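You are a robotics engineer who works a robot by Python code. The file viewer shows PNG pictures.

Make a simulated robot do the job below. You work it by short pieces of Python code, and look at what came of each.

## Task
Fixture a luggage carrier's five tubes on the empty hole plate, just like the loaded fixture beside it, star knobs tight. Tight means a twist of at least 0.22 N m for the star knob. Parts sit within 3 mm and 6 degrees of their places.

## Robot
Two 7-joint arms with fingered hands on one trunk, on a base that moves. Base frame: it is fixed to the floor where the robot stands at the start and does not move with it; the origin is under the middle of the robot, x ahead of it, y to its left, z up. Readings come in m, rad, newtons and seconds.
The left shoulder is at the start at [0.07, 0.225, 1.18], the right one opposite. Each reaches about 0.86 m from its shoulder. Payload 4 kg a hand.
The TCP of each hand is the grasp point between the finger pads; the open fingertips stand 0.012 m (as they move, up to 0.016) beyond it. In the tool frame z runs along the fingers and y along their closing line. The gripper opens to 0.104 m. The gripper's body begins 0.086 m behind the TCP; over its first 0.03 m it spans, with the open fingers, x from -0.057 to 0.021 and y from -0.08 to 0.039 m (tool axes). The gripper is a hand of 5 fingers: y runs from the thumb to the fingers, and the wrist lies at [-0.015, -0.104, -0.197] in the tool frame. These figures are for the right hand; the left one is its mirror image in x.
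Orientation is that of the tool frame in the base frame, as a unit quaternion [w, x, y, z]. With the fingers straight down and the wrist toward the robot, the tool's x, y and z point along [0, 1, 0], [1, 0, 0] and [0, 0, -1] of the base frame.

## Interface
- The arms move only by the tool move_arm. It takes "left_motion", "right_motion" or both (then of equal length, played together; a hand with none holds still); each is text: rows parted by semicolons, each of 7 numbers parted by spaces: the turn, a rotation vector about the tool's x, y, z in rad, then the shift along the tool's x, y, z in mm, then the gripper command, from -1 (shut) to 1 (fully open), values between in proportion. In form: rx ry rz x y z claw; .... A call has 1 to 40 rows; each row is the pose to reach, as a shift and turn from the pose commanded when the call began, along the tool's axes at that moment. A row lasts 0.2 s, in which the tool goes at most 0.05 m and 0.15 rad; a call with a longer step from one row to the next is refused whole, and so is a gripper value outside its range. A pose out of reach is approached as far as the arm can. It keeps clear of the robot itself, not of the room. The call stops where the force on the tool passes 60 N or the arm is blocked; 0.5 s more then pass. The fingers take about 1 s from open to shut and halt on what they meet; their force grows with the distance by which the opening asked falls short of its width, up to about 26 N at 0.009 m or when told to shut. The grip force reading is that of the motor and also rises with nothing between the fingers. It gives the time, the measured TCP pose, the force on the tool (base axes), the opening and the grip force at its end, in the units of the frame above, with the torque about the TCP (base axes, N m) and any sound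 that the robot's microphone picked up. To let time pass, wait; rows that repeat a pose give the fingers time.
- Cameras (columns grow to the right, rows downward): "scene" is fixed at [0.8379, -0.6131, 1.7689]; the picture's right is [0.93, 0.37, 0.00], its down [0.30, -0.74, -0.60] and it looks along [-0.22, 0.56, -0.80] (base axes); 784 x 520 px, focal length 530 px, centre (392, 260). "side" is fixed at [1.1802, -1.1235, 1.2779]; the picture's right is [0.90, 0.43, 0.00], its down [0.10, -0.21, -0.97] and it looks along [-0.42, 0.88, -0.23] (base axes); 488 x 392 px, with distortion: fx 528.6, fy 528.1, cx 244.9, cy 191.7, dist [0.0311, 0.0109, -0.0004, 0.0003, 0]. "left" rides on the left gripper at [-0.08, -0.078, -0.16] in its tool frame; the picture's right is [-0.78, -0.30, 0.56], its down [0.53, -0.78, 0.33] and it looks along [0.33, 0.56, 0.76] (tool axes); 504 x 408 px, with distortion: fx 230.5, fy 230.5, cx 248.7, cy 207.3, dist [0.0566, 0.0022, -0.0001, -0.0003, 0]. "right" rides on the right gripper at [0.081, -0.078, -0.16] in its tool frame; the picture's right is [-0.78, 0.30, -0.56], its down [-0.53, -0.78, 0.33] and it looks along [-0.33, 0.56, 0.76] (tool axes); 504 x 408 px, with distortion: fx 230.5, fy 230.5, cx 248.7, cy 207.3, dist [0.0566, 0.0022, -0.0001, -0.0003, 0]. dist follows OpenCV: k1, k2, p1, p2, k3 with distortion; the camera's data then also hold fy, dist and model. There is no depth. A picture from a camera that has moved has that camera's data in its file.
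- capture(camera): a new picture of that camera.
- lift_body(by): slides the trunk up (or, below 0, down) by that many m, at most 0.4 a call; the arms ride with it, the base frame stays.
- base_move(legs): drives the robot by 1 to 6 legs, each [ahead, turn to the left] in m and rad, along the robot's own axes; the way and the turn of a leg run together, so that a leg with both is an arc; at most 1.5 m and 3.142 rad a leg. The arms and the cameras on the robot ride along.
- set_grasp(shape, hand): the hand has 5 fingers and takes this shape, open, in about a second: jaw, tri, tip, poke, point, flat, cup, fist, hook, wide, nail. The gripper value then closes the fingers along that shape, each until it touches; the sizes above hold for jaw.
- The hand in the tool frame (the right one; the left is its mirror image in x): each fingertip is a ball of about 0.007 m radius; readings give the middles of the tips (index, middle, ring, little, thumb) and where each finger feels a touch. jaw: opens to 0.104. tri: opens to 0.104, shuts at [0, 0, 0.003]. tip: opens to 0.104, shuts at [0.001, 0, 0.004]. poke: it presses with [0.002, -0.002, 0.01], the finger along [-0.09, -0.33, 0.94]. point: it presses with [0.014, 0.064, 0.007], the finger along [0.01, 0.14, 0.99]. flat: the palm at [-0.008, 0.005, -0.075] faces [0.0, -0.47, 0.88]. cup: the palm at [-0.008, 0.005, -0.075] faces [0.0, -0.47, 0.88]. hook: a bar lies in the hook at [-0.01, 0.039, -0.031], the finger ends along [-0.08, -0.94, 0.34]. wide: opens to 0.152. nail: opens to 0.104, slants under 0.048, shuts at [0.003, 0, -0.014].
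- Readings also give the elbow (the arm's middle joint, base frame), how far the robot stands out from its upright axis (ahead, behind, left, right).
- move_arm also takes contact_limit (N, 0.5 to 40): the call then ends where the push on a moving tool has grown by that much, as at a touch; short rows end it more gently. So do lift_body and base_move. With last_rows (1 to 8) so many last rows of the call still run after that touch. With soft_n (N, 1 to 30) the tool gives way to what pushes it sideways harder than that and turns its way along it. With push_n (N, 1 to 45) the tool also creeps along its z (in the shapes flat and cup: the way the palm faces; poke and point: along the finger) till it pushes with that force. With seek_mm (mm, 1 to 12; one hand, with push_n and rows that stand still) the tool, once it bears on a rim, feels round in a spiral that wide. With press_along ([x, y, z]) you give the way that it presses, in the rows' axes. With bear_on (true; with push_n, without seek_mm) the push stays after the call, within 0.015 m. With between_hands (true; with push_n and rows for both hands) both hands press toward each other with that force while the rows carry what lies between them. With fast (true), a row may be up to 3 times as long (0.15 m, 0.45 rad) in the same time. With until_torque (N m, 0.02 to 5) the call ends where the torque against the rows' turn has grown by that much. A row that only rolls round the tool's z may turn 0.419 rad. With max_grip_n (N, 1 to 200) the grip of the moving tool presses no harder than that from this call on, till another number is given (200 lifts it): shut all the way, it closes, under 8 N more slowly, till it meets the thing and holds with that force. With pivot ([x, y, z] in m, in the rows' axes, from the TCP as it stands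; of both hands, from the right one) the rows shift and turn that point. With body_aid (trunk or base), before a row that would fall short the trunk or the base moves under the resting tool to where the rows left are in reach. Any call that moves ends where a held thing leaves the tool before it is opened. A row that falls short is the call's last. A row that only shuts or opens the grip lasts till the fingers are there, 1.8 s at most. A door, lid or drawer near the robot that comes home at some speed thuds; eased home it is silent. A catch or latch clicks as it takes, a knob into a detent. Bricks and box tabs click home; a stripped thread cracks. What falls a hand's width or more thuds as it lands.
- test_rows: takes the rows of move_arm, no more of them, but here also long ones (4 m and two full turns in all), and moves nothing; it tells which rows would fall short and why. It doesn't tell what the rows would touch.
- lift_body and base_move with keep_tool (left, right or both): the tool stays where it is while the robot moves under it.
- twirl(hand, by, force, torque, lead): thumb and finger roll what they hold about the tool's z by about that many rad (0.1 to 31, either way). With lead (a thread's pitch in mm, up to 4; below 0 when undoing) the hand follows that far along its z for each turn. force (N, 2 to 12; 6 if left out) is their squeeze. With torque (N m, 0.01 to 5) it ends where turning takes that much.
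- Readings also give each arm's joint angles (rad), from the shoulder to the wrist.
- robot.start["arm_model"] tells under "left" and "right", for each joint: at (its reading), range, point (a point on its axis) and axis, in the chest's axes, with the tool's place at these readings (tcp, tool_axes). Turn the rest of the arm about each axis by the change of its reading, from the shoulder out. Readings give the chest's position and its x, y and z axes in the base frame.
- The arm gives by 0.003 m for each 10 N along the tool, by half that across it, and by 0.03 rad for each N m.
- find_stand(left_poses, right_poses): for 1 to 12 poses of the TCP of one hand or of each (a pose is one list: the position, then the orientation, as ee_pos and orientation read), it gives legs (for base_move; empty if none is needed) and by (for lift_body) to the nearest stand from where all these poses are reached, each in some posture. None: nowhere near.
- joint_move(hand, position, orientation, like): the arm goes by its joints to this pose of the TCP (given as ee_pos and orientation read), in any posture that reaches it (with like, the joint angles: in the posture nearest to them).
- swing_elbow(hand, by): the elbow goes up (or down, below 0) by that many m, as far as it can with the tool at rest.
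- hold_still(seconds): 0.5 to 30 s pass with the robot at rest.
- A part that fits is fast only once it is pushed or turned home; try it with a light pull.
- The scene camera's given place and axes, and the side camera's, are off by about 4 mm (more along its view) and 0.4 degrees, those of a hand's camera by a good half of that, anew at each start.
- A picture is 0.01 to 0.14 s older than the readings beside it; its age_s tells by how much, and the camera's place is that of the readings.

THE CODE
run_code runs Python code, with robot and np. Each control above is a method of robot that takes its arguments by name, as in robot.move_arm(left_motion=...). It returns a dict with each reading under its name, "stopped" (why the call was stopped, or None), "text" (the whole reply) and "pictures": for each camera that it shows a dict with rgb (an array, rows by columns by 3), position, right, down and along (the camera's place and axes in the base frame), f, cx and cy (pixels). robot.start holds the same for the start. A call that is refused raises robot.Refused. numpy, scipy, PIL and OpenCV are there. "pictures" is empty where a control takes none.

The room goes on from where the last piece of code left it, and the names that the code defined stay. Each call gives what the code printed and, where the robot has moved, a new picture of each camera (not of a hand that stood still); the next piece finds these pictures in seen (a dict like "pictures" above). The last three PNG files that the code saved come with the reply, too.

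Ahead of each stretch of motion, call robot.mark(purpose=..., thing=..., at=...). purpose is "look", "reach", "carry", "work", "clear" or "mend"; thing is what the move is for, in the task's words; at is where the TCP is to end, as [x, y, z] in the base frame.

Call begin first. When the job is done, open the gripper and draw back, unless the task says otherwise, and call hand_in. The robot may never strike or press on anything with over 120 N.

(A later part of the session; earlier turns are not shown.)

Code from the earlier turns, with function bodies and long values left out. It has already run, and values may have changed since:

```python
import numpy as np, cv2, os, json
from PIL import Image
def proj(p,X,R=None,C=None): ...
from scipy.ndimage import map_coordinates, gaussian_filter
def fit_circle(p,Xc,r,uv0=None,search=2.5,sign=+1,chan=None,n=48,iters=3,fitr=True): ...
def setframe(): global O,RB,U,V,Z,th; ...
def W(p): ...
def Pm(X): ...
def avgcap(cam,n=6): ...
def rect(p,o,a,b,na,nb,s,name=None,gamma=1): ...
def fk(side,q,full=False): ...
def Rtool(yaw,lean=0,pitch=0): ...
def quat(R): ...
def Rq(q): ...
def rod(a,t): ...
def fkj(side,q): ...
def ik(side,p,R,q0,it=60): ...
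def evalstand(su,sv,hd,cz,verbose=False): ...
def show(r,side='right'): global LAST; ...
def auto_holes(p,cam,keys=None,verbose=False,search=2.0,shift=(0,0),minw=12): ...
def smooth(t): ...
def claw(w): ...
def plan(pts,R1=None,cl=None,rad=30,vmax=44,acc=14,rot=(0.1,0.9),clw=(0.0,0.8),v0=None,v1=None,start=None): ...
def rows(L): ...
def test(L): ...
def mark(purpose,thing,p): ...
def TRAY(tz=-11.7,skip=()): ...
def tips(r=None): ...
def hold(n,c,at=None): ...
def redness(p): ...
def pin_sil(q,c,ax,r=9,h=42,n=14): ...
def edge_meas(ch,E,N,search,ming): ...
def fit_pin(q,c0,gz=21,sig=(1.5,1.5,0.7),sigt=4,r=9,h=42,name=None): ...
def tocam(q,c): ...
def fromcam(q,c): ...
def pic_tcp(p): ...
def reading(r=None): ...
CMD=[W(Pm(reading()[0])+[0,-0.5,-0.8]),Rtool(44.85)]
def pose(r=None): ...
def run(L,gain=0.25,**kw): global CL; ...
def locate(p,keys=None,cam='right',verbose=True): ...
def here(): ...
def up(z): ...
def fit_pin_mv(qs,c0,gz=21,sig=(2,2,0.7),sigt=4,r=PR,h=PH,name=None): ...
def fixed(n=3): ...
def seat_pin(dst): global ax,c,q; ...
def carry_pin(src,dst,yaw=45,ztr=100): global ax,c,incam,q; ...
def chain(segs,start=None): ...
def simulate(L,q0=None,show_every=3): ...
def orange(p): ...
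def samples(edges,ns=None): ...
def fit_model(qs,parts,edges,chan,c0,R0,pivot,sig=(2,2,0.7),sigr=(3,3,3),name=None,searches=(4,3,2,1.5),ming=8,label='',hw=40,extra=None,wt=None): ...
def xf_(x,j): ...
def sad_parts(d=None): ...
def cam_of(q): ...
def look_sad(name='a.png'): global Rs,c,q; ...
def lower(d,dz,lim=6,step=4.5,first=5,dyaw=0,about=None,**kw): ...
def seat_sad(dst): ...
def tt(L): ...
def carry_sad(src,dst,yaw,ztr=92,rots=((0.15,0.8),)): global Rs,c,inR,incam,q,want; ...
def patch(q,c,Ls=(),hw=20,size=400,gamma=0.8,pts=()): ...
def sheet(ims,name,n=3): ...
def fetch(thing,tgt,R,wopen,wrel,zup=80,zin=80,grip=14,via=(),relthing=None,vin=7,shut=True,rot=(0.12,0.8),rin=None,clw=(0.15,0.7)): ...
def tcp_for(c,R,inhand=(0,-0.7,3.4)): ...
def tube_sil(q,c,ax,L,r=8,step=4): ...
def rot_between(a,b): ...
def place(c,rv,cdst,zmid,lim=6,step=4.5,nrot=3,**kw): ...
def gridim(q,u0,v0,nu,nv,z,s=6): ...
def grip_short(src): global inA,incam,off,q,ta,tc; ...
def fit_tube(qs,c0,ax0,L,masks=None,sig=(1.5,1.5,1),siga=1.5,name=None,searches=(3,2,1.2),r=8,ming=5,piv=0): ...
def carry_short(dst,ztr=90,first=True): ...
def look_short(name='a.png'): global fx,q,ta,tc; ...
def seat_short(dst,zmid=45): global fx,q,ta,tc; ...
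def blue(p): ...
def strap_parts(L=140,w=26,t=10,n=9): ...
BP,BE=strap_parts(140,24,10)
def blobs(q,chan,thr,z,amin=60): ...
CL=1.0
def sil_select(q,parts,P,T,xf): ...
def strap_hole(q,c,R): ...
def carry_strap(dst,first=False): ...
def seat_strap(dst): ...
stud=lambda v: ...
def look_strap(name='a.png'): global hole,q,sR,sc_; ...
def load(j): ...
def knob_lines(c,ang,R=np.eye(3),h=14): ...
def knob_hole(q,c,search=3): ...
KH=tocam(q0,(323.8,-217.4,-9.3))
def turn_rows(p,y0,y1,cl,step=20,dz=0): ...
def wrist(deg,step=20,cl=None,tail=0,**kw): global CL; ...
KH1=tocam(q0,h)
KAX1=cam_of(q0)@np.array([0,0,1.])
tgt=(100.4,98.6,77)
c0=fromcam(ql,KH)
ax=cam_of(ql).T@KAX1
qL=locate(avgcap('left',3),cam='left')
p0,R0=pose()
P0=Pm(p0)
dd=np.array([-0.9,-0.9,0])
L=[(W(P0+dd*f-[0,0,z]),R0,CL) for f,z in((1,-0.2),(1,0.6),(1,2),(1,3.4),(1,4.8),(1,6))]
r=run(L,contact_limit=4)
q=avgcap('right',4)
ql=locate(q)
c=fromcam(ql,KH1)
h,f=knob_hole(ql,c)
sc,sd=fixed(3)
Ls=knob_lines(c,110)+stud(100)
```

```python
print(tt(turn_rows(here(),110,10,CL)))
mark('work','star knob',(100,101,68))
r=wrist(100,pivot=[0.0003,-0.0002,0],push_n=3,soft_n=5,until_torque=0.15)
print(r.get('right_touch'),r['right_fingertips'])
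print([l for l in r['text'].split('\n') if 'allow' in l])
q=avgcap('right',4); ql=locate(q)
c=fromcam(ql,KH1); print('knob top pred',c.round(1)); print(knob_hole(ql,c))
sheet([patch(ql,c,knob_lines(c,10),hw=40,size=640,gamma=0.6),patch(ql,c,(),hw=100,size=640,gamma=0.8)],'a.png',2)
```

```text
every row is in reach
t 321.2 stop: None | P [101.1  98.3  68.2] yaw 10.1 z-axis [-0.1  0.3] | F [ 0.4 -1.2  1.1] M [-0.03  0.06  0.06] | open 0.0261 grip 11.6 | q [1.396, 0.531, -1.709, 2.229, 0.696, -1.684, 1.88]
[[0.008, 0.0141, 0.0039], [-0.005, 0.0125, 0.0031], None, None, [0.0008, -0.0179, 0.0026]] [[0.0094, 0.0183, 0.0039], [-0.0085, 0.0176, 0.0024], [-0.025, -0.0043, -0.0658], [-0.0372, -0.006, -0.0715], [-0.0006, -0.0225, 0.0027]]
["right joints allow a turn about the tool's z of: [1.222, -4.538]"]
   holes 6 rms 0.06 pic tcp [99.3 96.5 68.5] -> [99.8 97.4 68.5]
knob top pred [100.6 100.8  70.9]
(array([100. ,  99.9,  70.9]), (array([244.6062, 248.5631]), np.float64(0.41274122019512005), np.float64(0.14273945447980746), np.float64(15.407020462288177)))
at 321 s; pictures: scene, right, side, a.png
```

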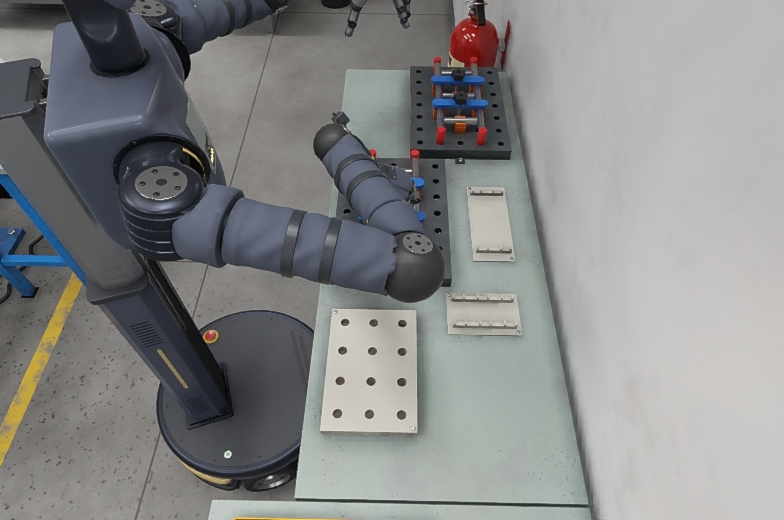

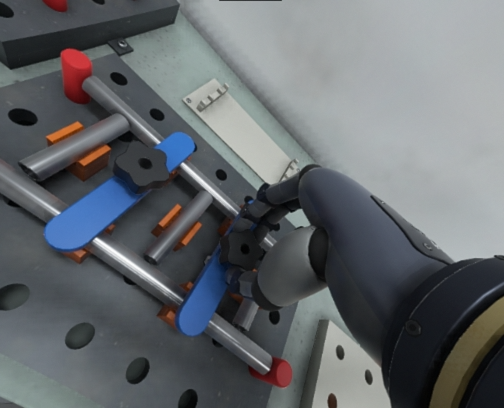

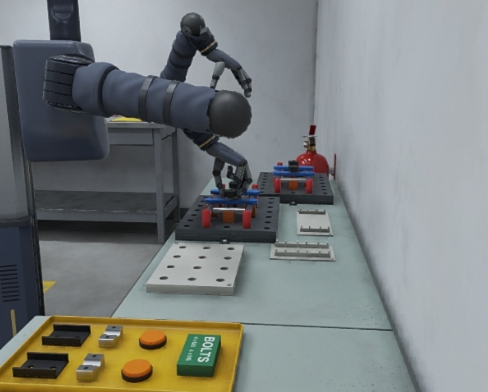

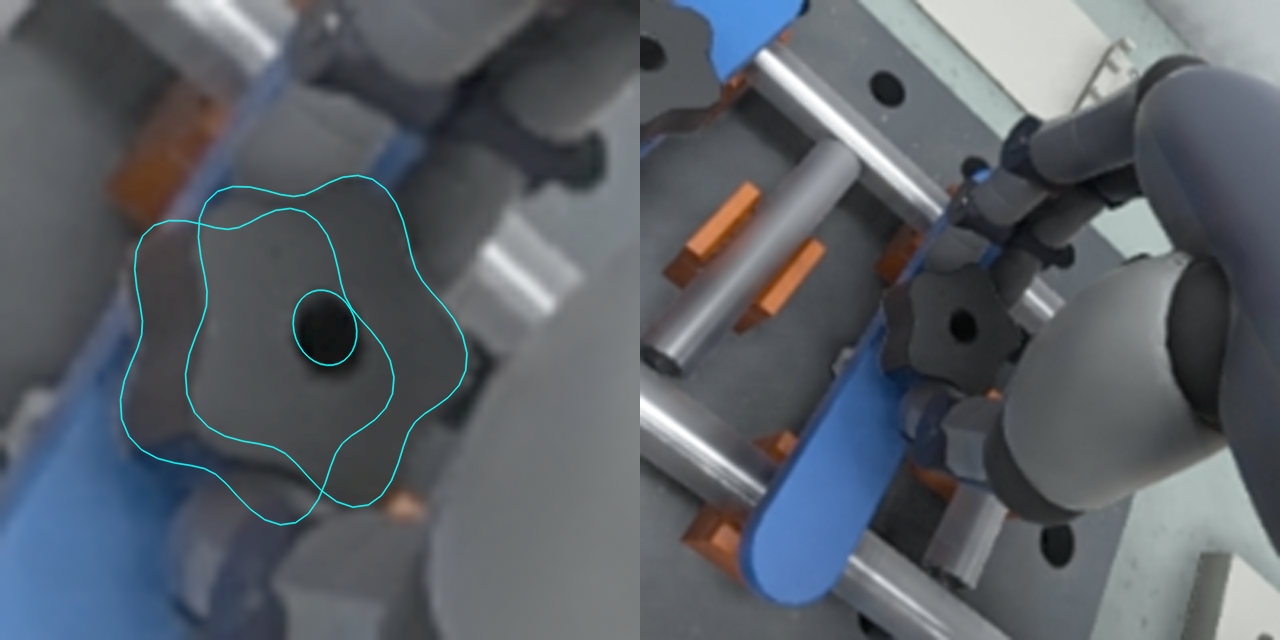

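```python
mark('work','star knob',(101,98.3,63.5))
try:
    r=robot.twirl(hand='right',by=12,force=6,torque=0.3,lead=1.25); show(r); print(r['text'])
except robot.Refused as e:
    print('refused:',e)
```

```text
t 370.8 stop: None | P [ 99.4 101.3  64.4] yaw 10.2 z-axis [-0.1  0.1] | F [-0.2  1.1 -0.2] M [ 0.01 -0.03  0.  ] | open 0.032 grip 0.0 | q [1.41, 0.524, -1.733, 2.224, 0.698, -1.672, 1.894]
clock: 370.8
left_ee_pos: [0.4347, 0.3257, 1.1938]
left_orientation: [0.0, 0.42, 0.908, -0.001]
left_force: [0.1, 0.1, 0.6]
left_moment: [-0.02, 0.02, -0.02]
left_opening: 0.1037
left_grasp_force: 0.1
left_shape: jaw
left_fingertips: [[-0.0057, 0.0575, 0.0028], [0.0106, 0.0592, 0.0038], [0.0275, 0.0599, 0.0006], [0.0431, 0.0561, -0.0179], [0.0, -0.0593, 0.0025]]
left_joint angles: [1.283, 0.735, -0.656, 2.091, 1.056, -2.005, 0.929]
left_elbow: [0.1447, 0.3883, 1.1838]
right_ee_pos: [0.5642, 0.0822, 0.9539]
right_orientation: [-0.001, 0.494, 0.869, 0.0]
right_force: [-0.6, 0.9, -0.2]
right_moment: [0.02, -0.02, 0.0]
right_opening: 0.032
right_grasp_force: 0.0
right_shape: tri
right_fingertips: [[0.0127, 0.0234, 0.0037], [-0.008, 0.0241, 0.0035], [-0.0252, -0.0045, -0.0585], [-0.0369, -0.0061, -0.0643], [-0.0039, -0.0273, 0.0032]]
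right_joint angles: [1.41, 0.524, -1.733, 2.224, 0.698, -1.672, 1.894]
right_elbow: [0.7023, -0.2029, 1.19]
trunk travel left (down, up): [-0.734, 0.206]
robot x, y, heading: [0.188, -0.1527, 0.701]
stands out: [0.572, 0.27, 0.515, 0.438]
chest position: [0.1877, -0.1507, 1.2391]
chest axes: [[0.7631, 0.6463, -0.0001], [-0.6463, 0.7631, -0.0001], [0.0, 0.0001, 1.0]]
fingers rolled: 11.99
strokes: 25
at 371 s; pictures: scene, right, side
```

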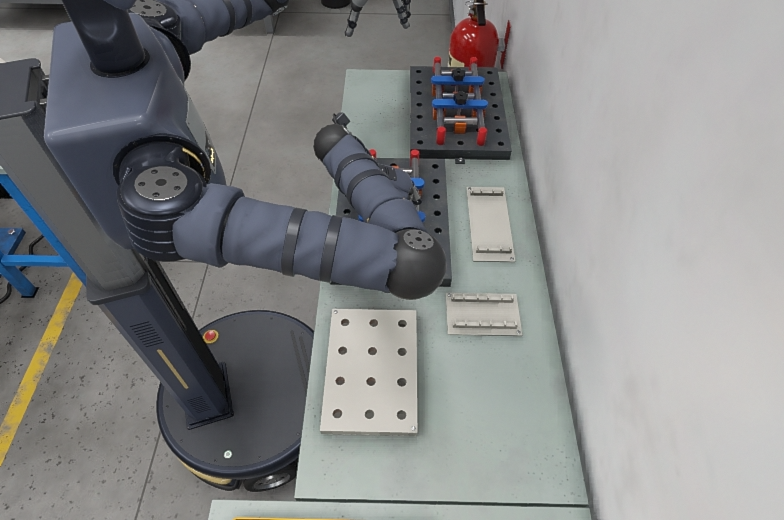

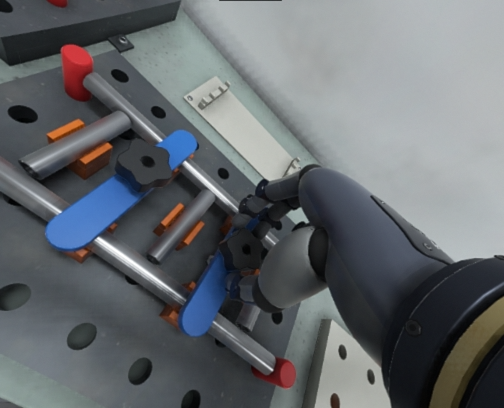

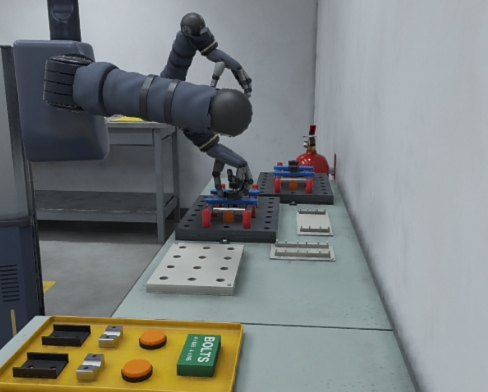

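```python
CMD[0],CMD[1]=reading(); CL=claw(32)
def knob_z(q,v,z0,search=4):
    """height of the knob's top from its hole, knob on the stud axis"""
    z=z0
    for it in range(3):
        f=fit_circle(q,W((100,v,z)),0.0042,search=search if it==0 else 2)
        zs=np.arange(55,80,0.05); e=np.linalg.norm(proj(q,np.array([W((100,v,x)) for x in zs]))-f[0],axis=1); z=zs[e.argmin()]
    return round(z,2),round(e.min(),2),np.round(f[1:],2)
print('before',knob_z(ql,100,70.5),knob_z(ql,200,70.5))
q=avgcap('right',4); ql=locate(q)
print('now',knob_z(ql,100,69),knob_z(ql,200,70.5))
z=knob_z(ql,100,69)[0]
sheet([patch(ql,(100,100,z),knob_lines((100,100,z),10)[2:],hw=40,size=640,gamma=0.6),patch(ql,(100,150,50),(),hw=110,size=640,gamma=0.8)],'a.png',2)
```

```text
before (np.float64(71.0), np.float64(0.02), array([ 0.08,  0.11, 15.36])) (np.float64(70.55), np.float64(0.27), array([ 0.22,  0.15, 26.64]))
   holes 6 rms 0.06 pic tcp [97.6 97.  64.2] -> [99.2 98.3 64.6]
now (np.float64(67.65), np.float64(0.48), array([ 0.1 ,  0.27, 13.83])) (np.float64(70.0), np.float64(0.2), array([ 0.36,  0.28, 25.9 ]))
at 371 s; pictures: a.png
```

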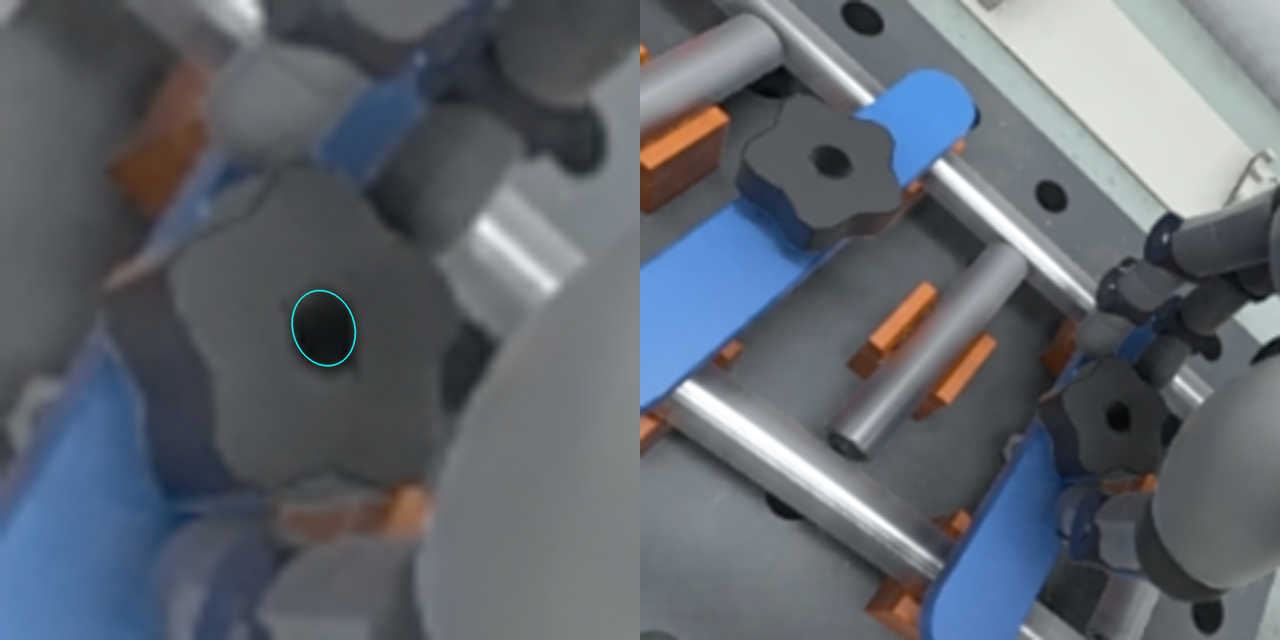

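```python
mark('work','star knob',(99.4,101.3,62.8))
r=robot.twirl(hand='right',by=12,force=6,torque=0.33,lead=1.25); show(r)
print([l for l in r['text'].split('\n') if not l.startswith(('left','right_','chest','trunk','robot x','stands'))])
CMD[0],CMD[1]=reading(); CL=claw(r['right_opening']*1000)
q=avgcap('right',4); ql=locate(q)
print('now',knob_z(ql,100,67),knob_z(ql,200,70.5))
z=knob_z(ql,100,67)[0]
sheet([patch(ql,(100,100,z),knob_lines((100,100,z),10)[2:],hw=40,size=640,gamma=0.6),patch(ql,(100,150,50),(),hw=110,size=640,gamma=0.8)],'a.png',2)
```

```text
t 433.8 stop: None | P [107.1 104.5  63.6] yaw -44.4 z-axis [0.3 0.5] | F [-0.5 -0.  -1.3] M [ 0.    0.01 -0.01] | open 0.0343 grip 0.0 | q [1.562, 0.225, -1.834, 1.885, 1.248, -1.923, 2.784]
['clock: 433.8', 'fingers rolled: 9.529', 'strokes: 19']
   holes 8 rms 0.06 pic tcp [104.1 103.4  65.1] -> [105.5 104.8  64.3]
now (np.float64(65.95), np.float64(0.04), array([ 0.1 ,  0.1 , 17.42])) (np.float64(72.2), np.float64(0.29), array([ 1.61,  0.28, 37.16]))
at 434 s; pictures: scene, right, side, a.png
```

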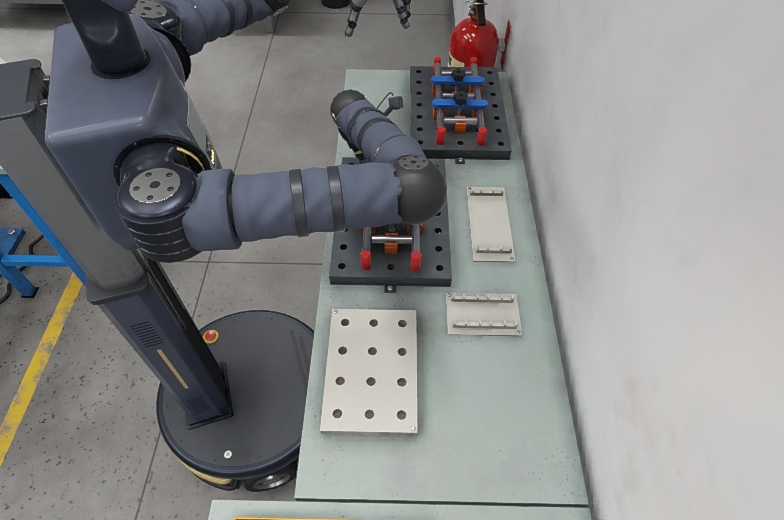

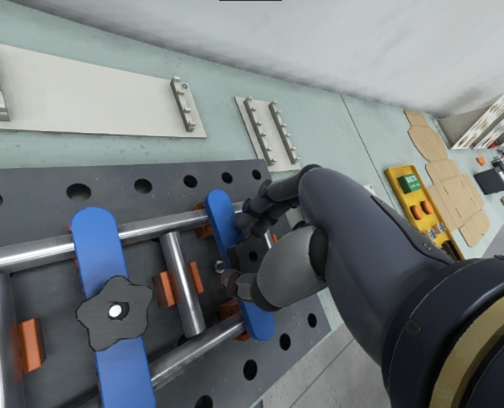

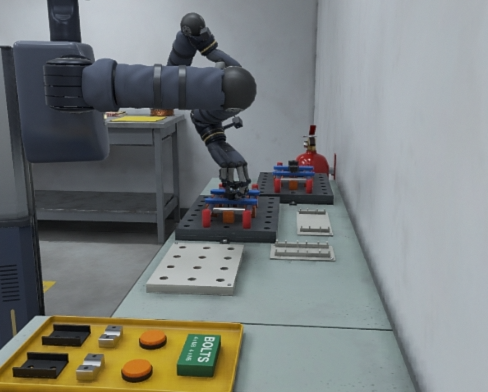

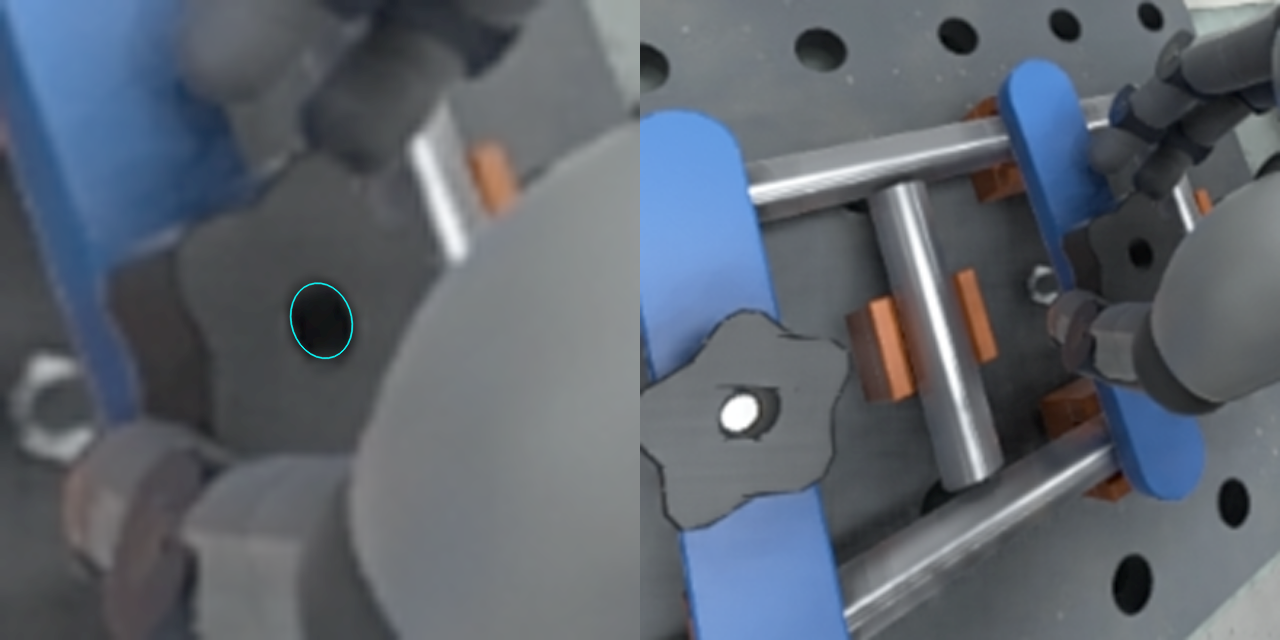

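```python
print(r['text']); print({k:v for k,v in r.items() if k not in('text','pictures') and not k.startswith(('left','right'))})
sc,sd=fixed(4)
qL=locate(avgcap('left',3),cam='left')
def strap_fit(qs,v,name=None):
    return fit_model(qs,BP,BE,blue,(100,v,46),np.eye(3),(0,0,0),name=name,label=f'strap {v}',hw=90)
print(np.array(BE[0]).min(0),np.array(BE[0]).max(0),[np.array(e)[:,2].mean().round(1) for e in BE])
Image.fromarray(ql['rgb']).resize((1008,816),Image.BICUBIC).save('b.png')
```

```text
clock: 433.8
left_ee_pos: [0.4347, 0.3258, 1.1938]
left_orientation: [0.0, 0.42, 0.908, -0.001]
left_force: [0.7, 0.4, 0.0]
left_mean force: [-0.1, 0.04, 0.08]
left_moment: [-0.02, 0.01, 0.0]
left_opening: 0.1037
left_grasp_force: 0.0
left_shape: jaw
left_fingertips: [[-0.0057, 0.0575, 0.0028], [0.0106, 0.0592, 0.0038], [0.0275, 0.0599, 0.0006], [0.0431, 0.0561, -0.0179], [0.0, -0.0593, 0.0025]]
left_joint angles: [1.29, 0.731, -0.654, 2.087, 1.059, -2.011, 0.927]
left_elbow: [0.1474, 0.3865, 1.1822]
right_ee_pos: [0.5703, 0.0879, 0.9531]
right_orientation: [-0.004, 0.838, 0.546, 0.004]
right_force: [-0.5, -0.2, -1.3]
right_mean force: [0.1, 0.11, 0.34]
right_moment: [0.0, 0.01, -0.01]
right_opening: 0.0343
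right_grasp_force: 0.0
right_shape: tri
right_fingertips: [[0.0087, 0.0232, 0.0035], [-0.0089, 0.0248, 0.0037], [-0.0249, -0.0078, -0.0556], [-0.0354, -0.0083, -0.0625], [-0.0004, -0.0266, 0.0032]]
right_joint angles: [1.562, 0.225, -1.834, 1.885, 1.248, -1.923, 2.784]
right_elbow: [0.6684, -0.1072, 1.2264]
trunk travel left (down, up): [-0.734, 0.206]
robot x, y, heading: [0.188, -0.1527, 0.701]
stands out: [0.572, 0.27, 0.515, 0.341]
chest position: [0.1883, -0.1506, 1.2363]
chest axes: [[0.7631, 0.6463, -0.0002], [-0.6463, 0.7631, -0.0001], [0.0, 0.0002, 1.0]]
fingers rolled: 9.529
strokes: 19
{'stopped': None, 'clock': 433.8, 'trunk travel left (down, up)': [-0.734, 0.206], 'robot x, y, heading': [0.188, -0.1527, 0.701], 'stands out': [0.572, 0.27, 0.515, 0.341], 'chest position': [0.1883, -0.1506, 1.2363], 'chest axes': [[0.7631, 0.6463, -0.0002], [-0.6463, 0.7631, -0.0001], [0.0, 0.0002, 1.0]], 'fingers rolled': 9.529, 'strokes': 19}
   holes 5 rms 0.05 pic tcp [ 65.3 380.7 305. ] -> [ 65.1 380.6 305.3]
[ 58. -12.   0.] [ 62.5922 -11.0866   0.    ] [np.float64(0.0), np.float64(0.0), np.float64(0.0), np.float64(0.0), np.float64(0.0), np.float64(0.0), np.float64(0.0), np.float64(0.0), np.float64(0.0), np.float64(0.0), np.float64(0.0), np.float64(0.0), np.float64(0.0), np.float64(0.0), np.float64(0.0), np.float64(0.0), np.float64(0.0), np.float64(0.0), np.float64(-10.0), np.float64(-10.0), np.float64(-10.0), np.float64(-10.0), np.float64(-10.0), np.float64(-10.0), np.float64(-10.0), np.float64(-10.0), np.float64(-10.0), np.float64(-10.0), np.float64(-10.0), np.float64(-10.0), np.float64(-10.0), np.float64(-10.0), np.float64(-10.0), np.float64(-10.0), np.float64(-10.0), np.float64(-10.0), np.float64(-5.0), np.float64(-5.0), np.float64(-5.0), np.float64(-5.0), np.float64(-5.0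), np.float64(-5.0), np.float64(-5.0), np.float64(-5.0), np.float64(-5.0), np.float64(-5.0), np.float64(-5.0), np.float64(-5.0), np.float64(-5.0), np.float64(-5.0), np.float64(-5.0), np.float64(-5.0), np.float64(-5.0), np.float64(-5.0)]
at 434 s; pictures: b.png
```

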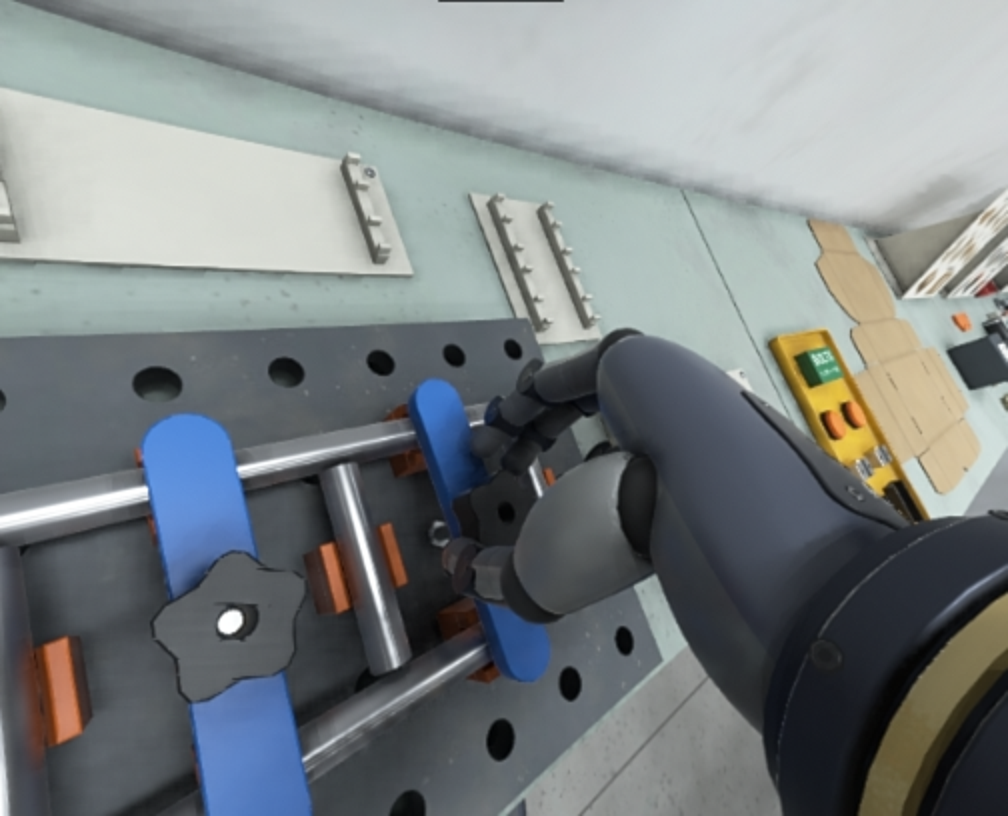

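```python
strap_fit([ql],100,'a.png'); strap_fit([ql,qL],200)
def top_view(q,v,z,ang=None,s=12,h=26,gamma=0.6):
    im=rect(q,(100-h,v+h,z),(1,0,0),(0,-1,0),2*h,2*h,s,gamma=gamma).copy()
    if ang is not None:
        l=knob_lines((0,0,0),ang)[0]; pts=np.c_[(l[:,0]+h)*s,(h-l[:,1])*s].astype(np.int32); cv2.polylines(im,[pts],True,(0,255,255),1)
    return im
def lobe_angle(q,v,z):
    g=gaussian_filter(q['rgb'].astype(float),(0.7,0.7,0)); best=[]
    for ang in np.arange(0,72,1.0):
        a=np.linspace(0,2*np.pi,120,endpoint=False); r_=16.1+2.1*np.cos(5*(a-np.radians(ang)))
        def S(dr):
            uv=proj(q,W(np.c_[100+(r_+dr)*np.cos(a),v+(r_+dr)*np.sin(a),z+0*a])); return np.stack([map_coordinates(g[...,k],[uv[:,1],uv[:,0]],order=1) for k in range(3)],1)
        best.append(np.sqrt(np.linalg.norm(S(0.8)-S(-0.8),axis=1)).mean())
    return float(np.argmax(best))
a1=lobe_angle(ql,100,66); a2=lobe_angle(ql,200,70.5); print(a1,a2)
sheet([top_view(ql,100,66,a1),top_view(ql,200,70.5,a2)],'b.png',2)
```

```text
fit strap 100 [100.6 100.   45.8] tilt [0.2 3.2] yaw 1.1 n [94] bias [-0.24]
   fit strap 200 [ 99.5 200.1  46.8] tilt [0.1 0.2] yaw -0.6 n [91, 90] bias [-0.05 -0.34]
49.0 60.0
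at 434 s; pictures: a.png, b.png
```

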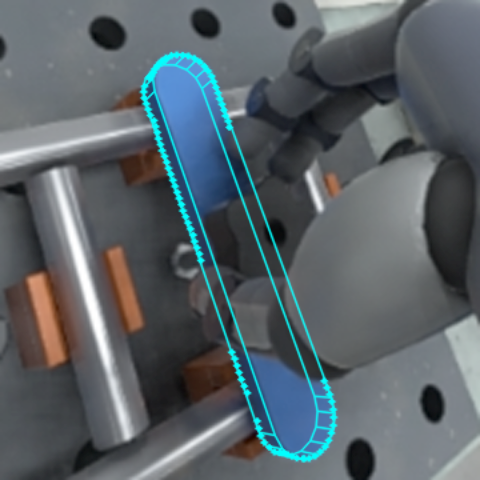

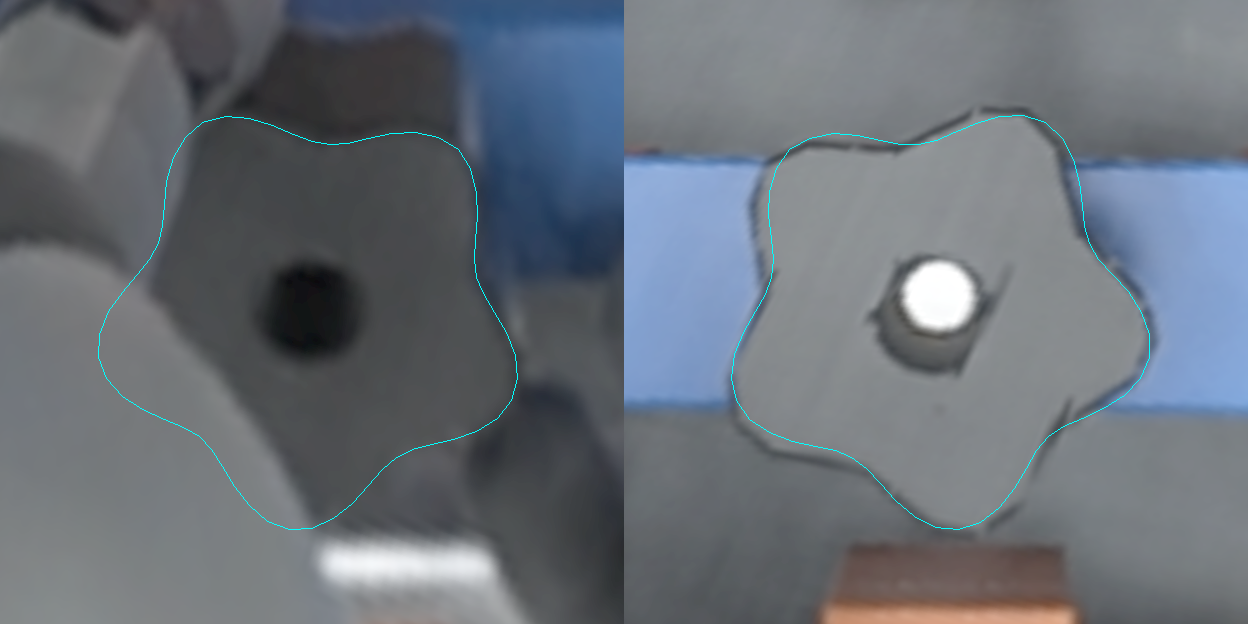

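```python
tgt=here()+[-7.7,-5.7,0.0]
mark('reach','star knob',tgt)
p0,R0=pose(); P0=Pm(p0); y0=-44.4; y1=49
L=[(p0,R0,claw(50))]
def yawR(y): return Rtool(y)
for f,y in((0.3,y0+2),(0.75,y0+8),(1,y0+16)): L.append((W(P0+(tgt-P0)*f),Rtool(y),claw(50)))
for y in(-12,8,28,42,49): L.append((W(tgt),Rtool(y),claw(50 if y<40 else 46)))
print(tt(L))
r=run(L)
q=avgcap('right',4); ql=locate(q)
def true_tcp(q):
    R=RB.T@reading()[1]; return pic_tcp(q)-R@np.array([-2.19,-0.91,-1.3])
print(true_tcp(ql).round(1),knob_z(ql,100,66),lobe_angle(ql,100,66))
sheet([patch(ql,(100,100,66),knob_lines((100,100,66),49),hw=50,size=600,gamma=0.6),top_view(ql,100,66,49,s=12,h=25)],'a.png',2)
```

```text
every row is in reach
t 436.5 stop: None | P [97.9 97.7 63.2] yaw 48.9 z-axis [-0.1 -0.1] | F [-0.1  1.2  0.4] M [-0.02  0.02  0.01] | open 0.0458 grip 0.1 | q [1.829, 0.628, -2.185, 2.258, 0.695, -0.901, 1.51]
   read-cmd [-1.5 -1.1 -0.4] [ 0.11 -0.02  0.07]
   holes 10 rms 0.06 pic tcp [100.   96.1  65. ] -> [99.9 96.3 65.3]
[98.9 98.4 64. ] (np.float64(65.85), np.float64(0.05), array([ 0.12,  0.18, 13.7 ])) 48.0
at 437 s; pictures: scene, right, side, a.png
```

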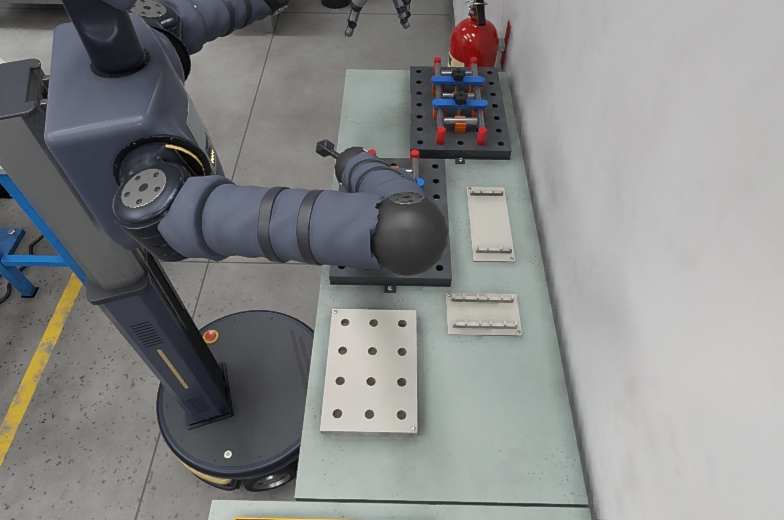

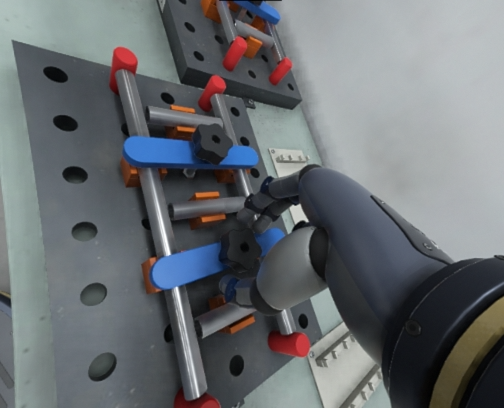

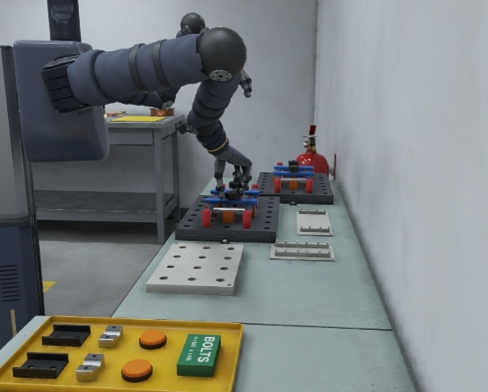

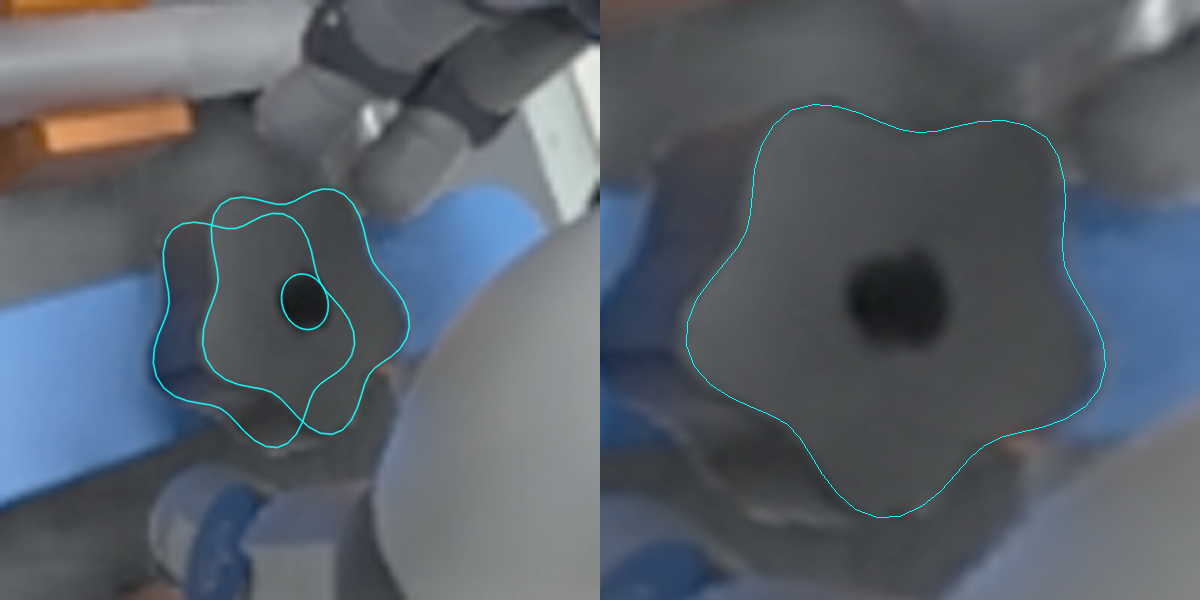

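```python
t2=here()+[0.7,1.1,-0.8]
mark('work','star knob',t2)
P=(W(t2),pose()[1])
L=[(P[0],P[1],claw(36))]+hold(4,-1,P)
r=run(L,max_grip_n=20); print(r.get('right_touch'),r['right_fingertips'],r.get('right_mean force'))
M0=np.array(r['right_moment'])@RB
r=wrist(48,step=3,until_torque=0.30)
print(r.get('right_touch'),r['right_fingertips'])
q=avgcap('right',4); ql=locate(q)
a=lobe_angle(ql,100,66); print(true_tcp(ql).round(1),knob_z(ql,100,66),a)
sheet([patch(ql,(100,100,66),knob_lines((100,100,66),a),hw=50,size=600,gamma=0.6),top_view(ql,100,66,a,s=12,h=25)],'a.png',2)
```

```text
t 438.5 stop: None | P [100.6  99.   62.9] yaw 48.9 z-axis [-0.1 -0.1] | F [-0.7  0.6  0.5] M [ 0.01 -0.   -0.01] | open 0.0271 grip 14.1 | q [1.824, 0.627, -2.185, 2.251, 0.689, -0.899, 1.508]
   read-cmd [ 0.9 -0.6  0.2] [ 0.08 -0.02  0.06]
[[0.0068, 0.0162, 0.0037], [-0.0076, 0.0151, 0.0037], None, None, [-0.001, -0.0184, 0.003]] [[0.0099, 0.0205, 0.004], [-0.0094, 0.0188, 0.0043], [-0.0244, -0.0076, -0.0625], [-0.0359, -0.0067, -0.0674], [0.0006, -0.0228, 0.0033]] [0.4, 0.66, 0.47]
t 440.5 stop: stopped in row 6 (right hand): the torque grew by the amount asked; the commanded pose is now the measured one | P [ 99.5 100.1  61.5] yaw 35.8 z-axis [0. 0.] | F [-0.5 -0.5  0. ] M [-0.02 -0.    0.31] | open 0.0261 grip 20.0 | q [1.77, 0.565, -2.129, 2.26, 0.688, -1.115, 1.731]
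[[0.007, 0.0151, 0.0029], [-0.0082, 0.0148, 0.004], None, None, [-0.0035, -0.0172, 0.002]] [[0.0099, 0.0189, 0.0027], [-0.009, 0.0203, 0.0037], [-0.025, -0.0033, -0.065], [-0.0372, -0.0048, -0.0709], [-0.0026, -0.0217, 0.002]]
   holes 6 rms 0.06 pic tcp [98.6 97.1 62.6] -> [99.7 98.  63.1]
[ 99.1 100.4  61.8] (np.float64(65.7), np.float64(0.4), array([ 0.17,  0.21, 13.07])) 45.0
at 441 s; pictures: scene, right, side, a.png
```

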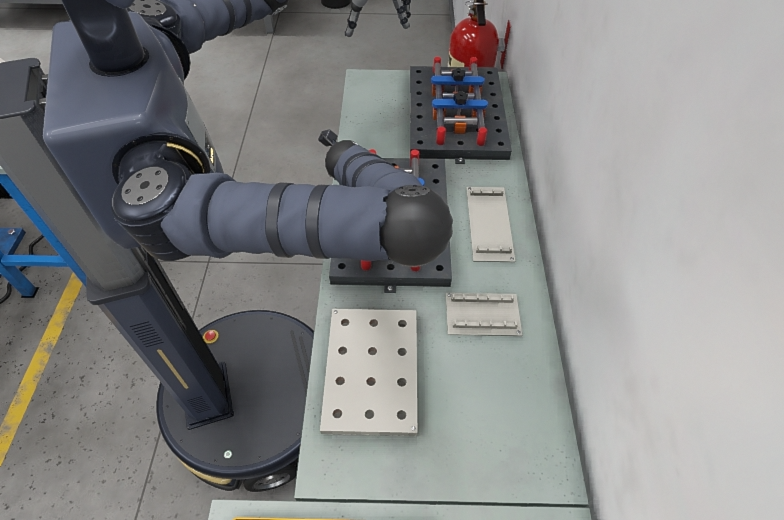

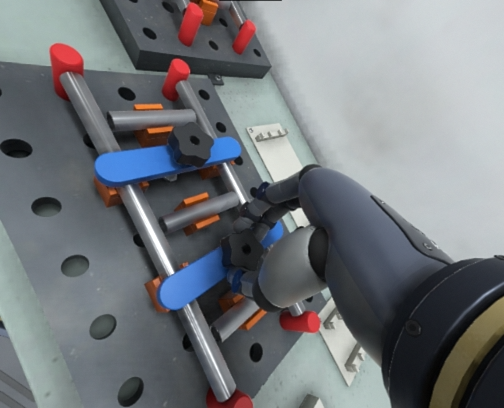

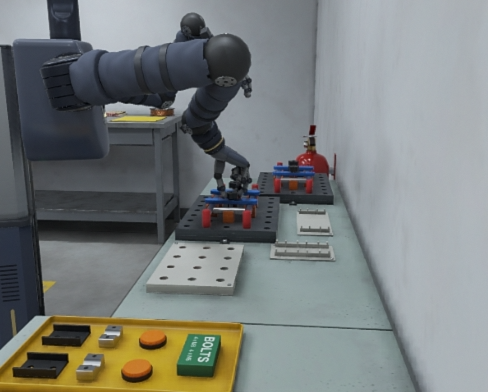

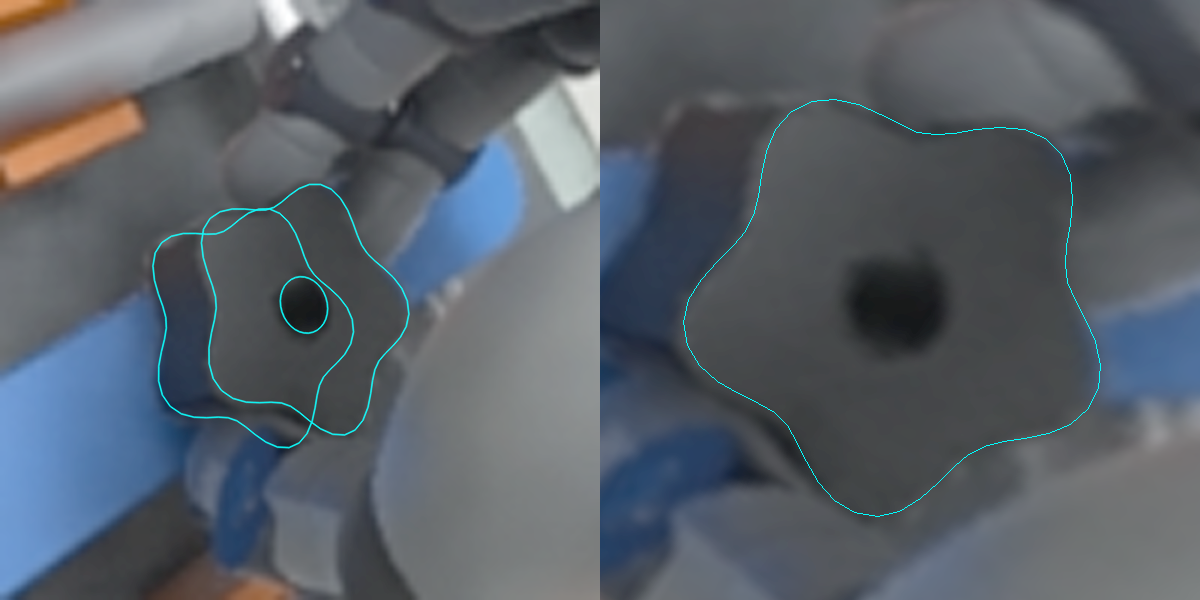

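```python
def mom(n=12):
    rs=[robot.capture(camera='right') for _ in range(n)]
    M=np.array([x['right_moment'] for x in rs])@RB; F=np.array([x['right_force'] for x in rs])@RB
    print('M',M.mean(0).round(3),'+-',M.std(0).round(3),'F',F.mean(0).round(2),'t',rs[-1]['clock']); return M.mean(0)
mom()
strap_fit([ql],100,'a.png');
```

```text
Traceback (most recent call last):
  File "code114", line 5, in <module>
    mom()
    ~~~^^
  File "code114", line 3, in mom
    M=np.array([x['right_moment'] for x in rs])@RB; F=np.array([x['right_force'] for x in rs])@RB
                ~^^^^^^^^^^^^^^^^
KeyError: 'right_moment'
at 441 s; pictures: none, as the robot has not moved
```

```python
strap_fit([ql],100)
tgt=(99.6,199.4,67.6)
mk=lambda:plan([up(97),(tgt[0],tgt[1],97),tgt],Rtool(60),claw(46),rad=[14,14],vmax=36,v1=6,rot=(0.25,0.75))
L=mk(); print(len(L),tt(L)); print(np.array([Pm(l[0]) for l in L]).round(0).tolist())
mark('clear','star knob',up(97))
run(hold(2,claw(45)),gain=0)
mark('reach','star knob',tgt)
r=run(mk())
q=avgcap('right',4); ql=locate(q)
a=lobe_angle(ql,200,70.5); print(true_tcp(ql).round(1),knob_z(ql,200,70.5),a)
sheet([patch(ql,(100,200,70.5),knob_lines((100,200,70.5),a),hw=50,size=600,gamma=0.6),top_view(ql,100,66,lobe_angle(ql,100,66),s=12,h=25)],'a.png',2)
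print(lobe_angle(ql,100,66)); strap_fit([ql],100,'b.png');
```

```text
fit strap 100 [100.4  98.7  46. ] tilt [-0.1 -4.5] yaw 1.2 n [86] bias [-0.4]
10 every row is in reach
[[100.0, 100.0, 69.0], [100.0, 101.0, 88.0], [100.0, 125.0, 97.0], [100.0, 145.0, 97.0], [100.0, 161.0, 97.0], [100.0, 179.0, 97.0], [100.0, 197.0, 93.0], [100.0, 199.0, 79.0], [100.0, 199.0, 71.0], [100.0, 199.0, 68.0]]
t 442.2 stop: None | P [99.6 99.9 61.6] yaw 35.5 z-axis [-0.1 -0.1] | F [ 0.6 -0.6 -0.1] M [ 0.02 -0.02  0.01] | open 0.0458 grip 0.0 | q [1.77, 0.565, -2.128, 2.262, 0.689, -1.122, 1.738]
   read-cmd [ 0.1 -0.1  0.1] [ 0.11 -0.03  0.36]
t 444.7 stop: None | P [100.4 198.9  68.9] yaw 59.1 z-axis [ 0.1 -0. ] | F [ 0.4 -0.4  0.2] M [-0.03  0.02 -0.02] | open 0.0467 grip 0.0 | q [1.789, 0.367, -2.084, 1.988, 0.876, -0.784, 1.312]
   read-cmd [ 0.8 -0.5  1.3] [-0.01 -0.11  0.89]
   holes 5 rms 0.05 pic tcp [101.5 197.3  70.4] -> [101.9 197.3  69.8]
[100.5 199.2  68.5] (np.float64(71.0), np.float64(0.57), array([0.19, 0.21, 9.2 ])) 66.0
50.0
   fit strap 100 [100.   99.7  46. ] tilt [-0.2  1. ] yaw 1.4 n [67] bias [-0.01]
at 445 s; pictures: scene, right, side, a.png, b.png
```

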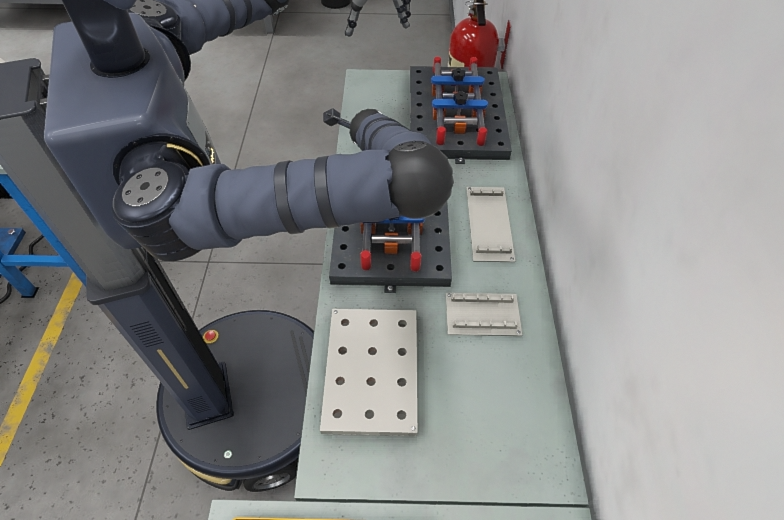

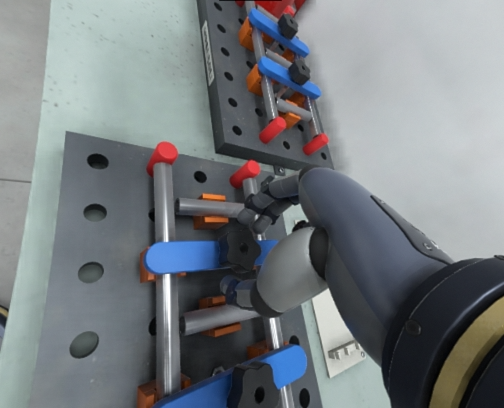

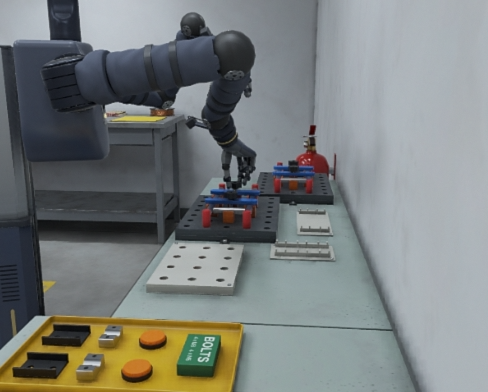

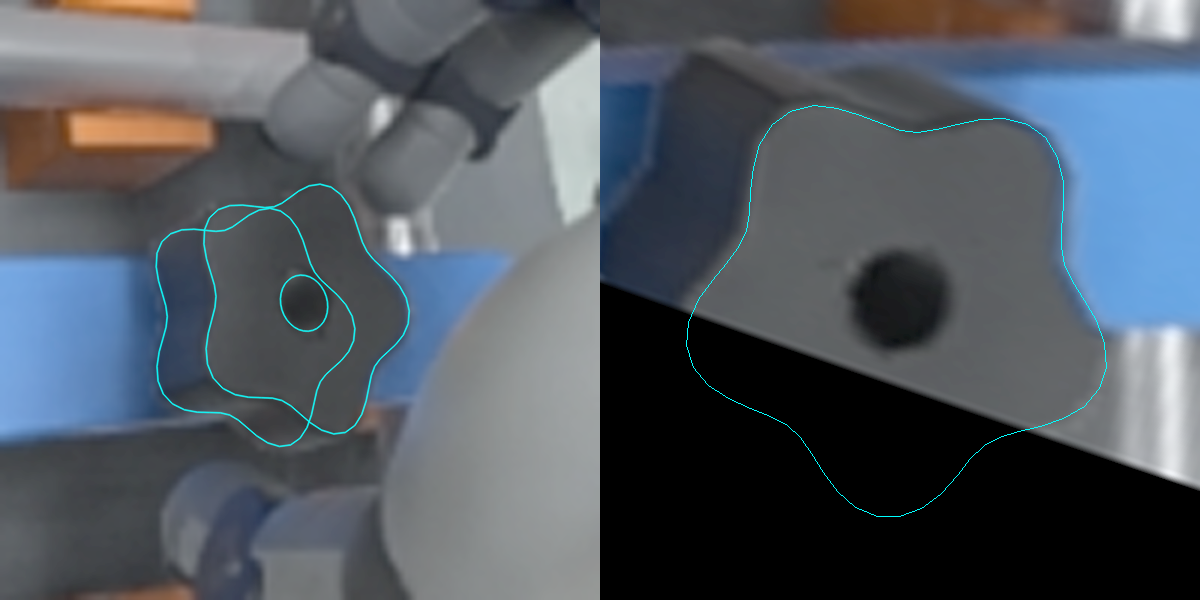

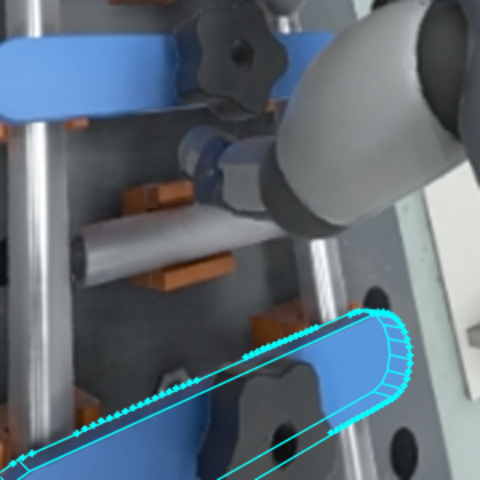

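```python
mark('work','star knob',(100.4,198.9,65.3))
r=robot.twirl(hand='right',by=14,force=6,lead=1.5); show(r)
print([l for l in r['text'].split('\n') if not l.startswith(('left','right_','chest','trunk','robot x','stands'))])
CMD[0],CMD[1]=reading(); CL=claw(r['right_opening']*1000)
q=avgcap('right',4); ql=locate(q)
z=knob_z(ql,200,68); a=lobe_angle(ql,200,z[0]); print(true_tcp(ql).round(1),z,a)
sheet([patch(ql,(100,200,z[0]),knob_lines((100,200,z[0]),a),hw=50,size=600,gamma=0.6),top_view(ql,200,z[0],a,s=12,h=25)],'a.png',2)
strap_fit([ql],200,'b.png');
```

```text
t 502.4 stop: None | P [ 99.  199.   66.8] yaw 59.1 z-axis [ 0.1 -0. ] | F [-1.   1.1 -0.4] M [-0.03  0.03 -0.01] | open 0.037 grip 0.1 | q [1.78, 0.367, -2.086, 1.984, 0.867, -0.784, 1.316]
['clock: 502.4', 'fingers rolled: 13.98', 'strokes: 28']
   holes 4 rms 0.06 pic tcp [100.5 197.   67.8] -> [101.9 196.9  66.4]
[100.5 198.8  65.1] (np.float64(67.25), np.float64(0.95), array([0.05, 0.21, 7.61])) 39.0
   fit strap 200 [100.3 200.5  46. ] tilt [-1.9  1.7] yaw -1.2 n [93] bias [-0.14]
at 502 s; pictures: scene, right, side, a.png, b.png
```

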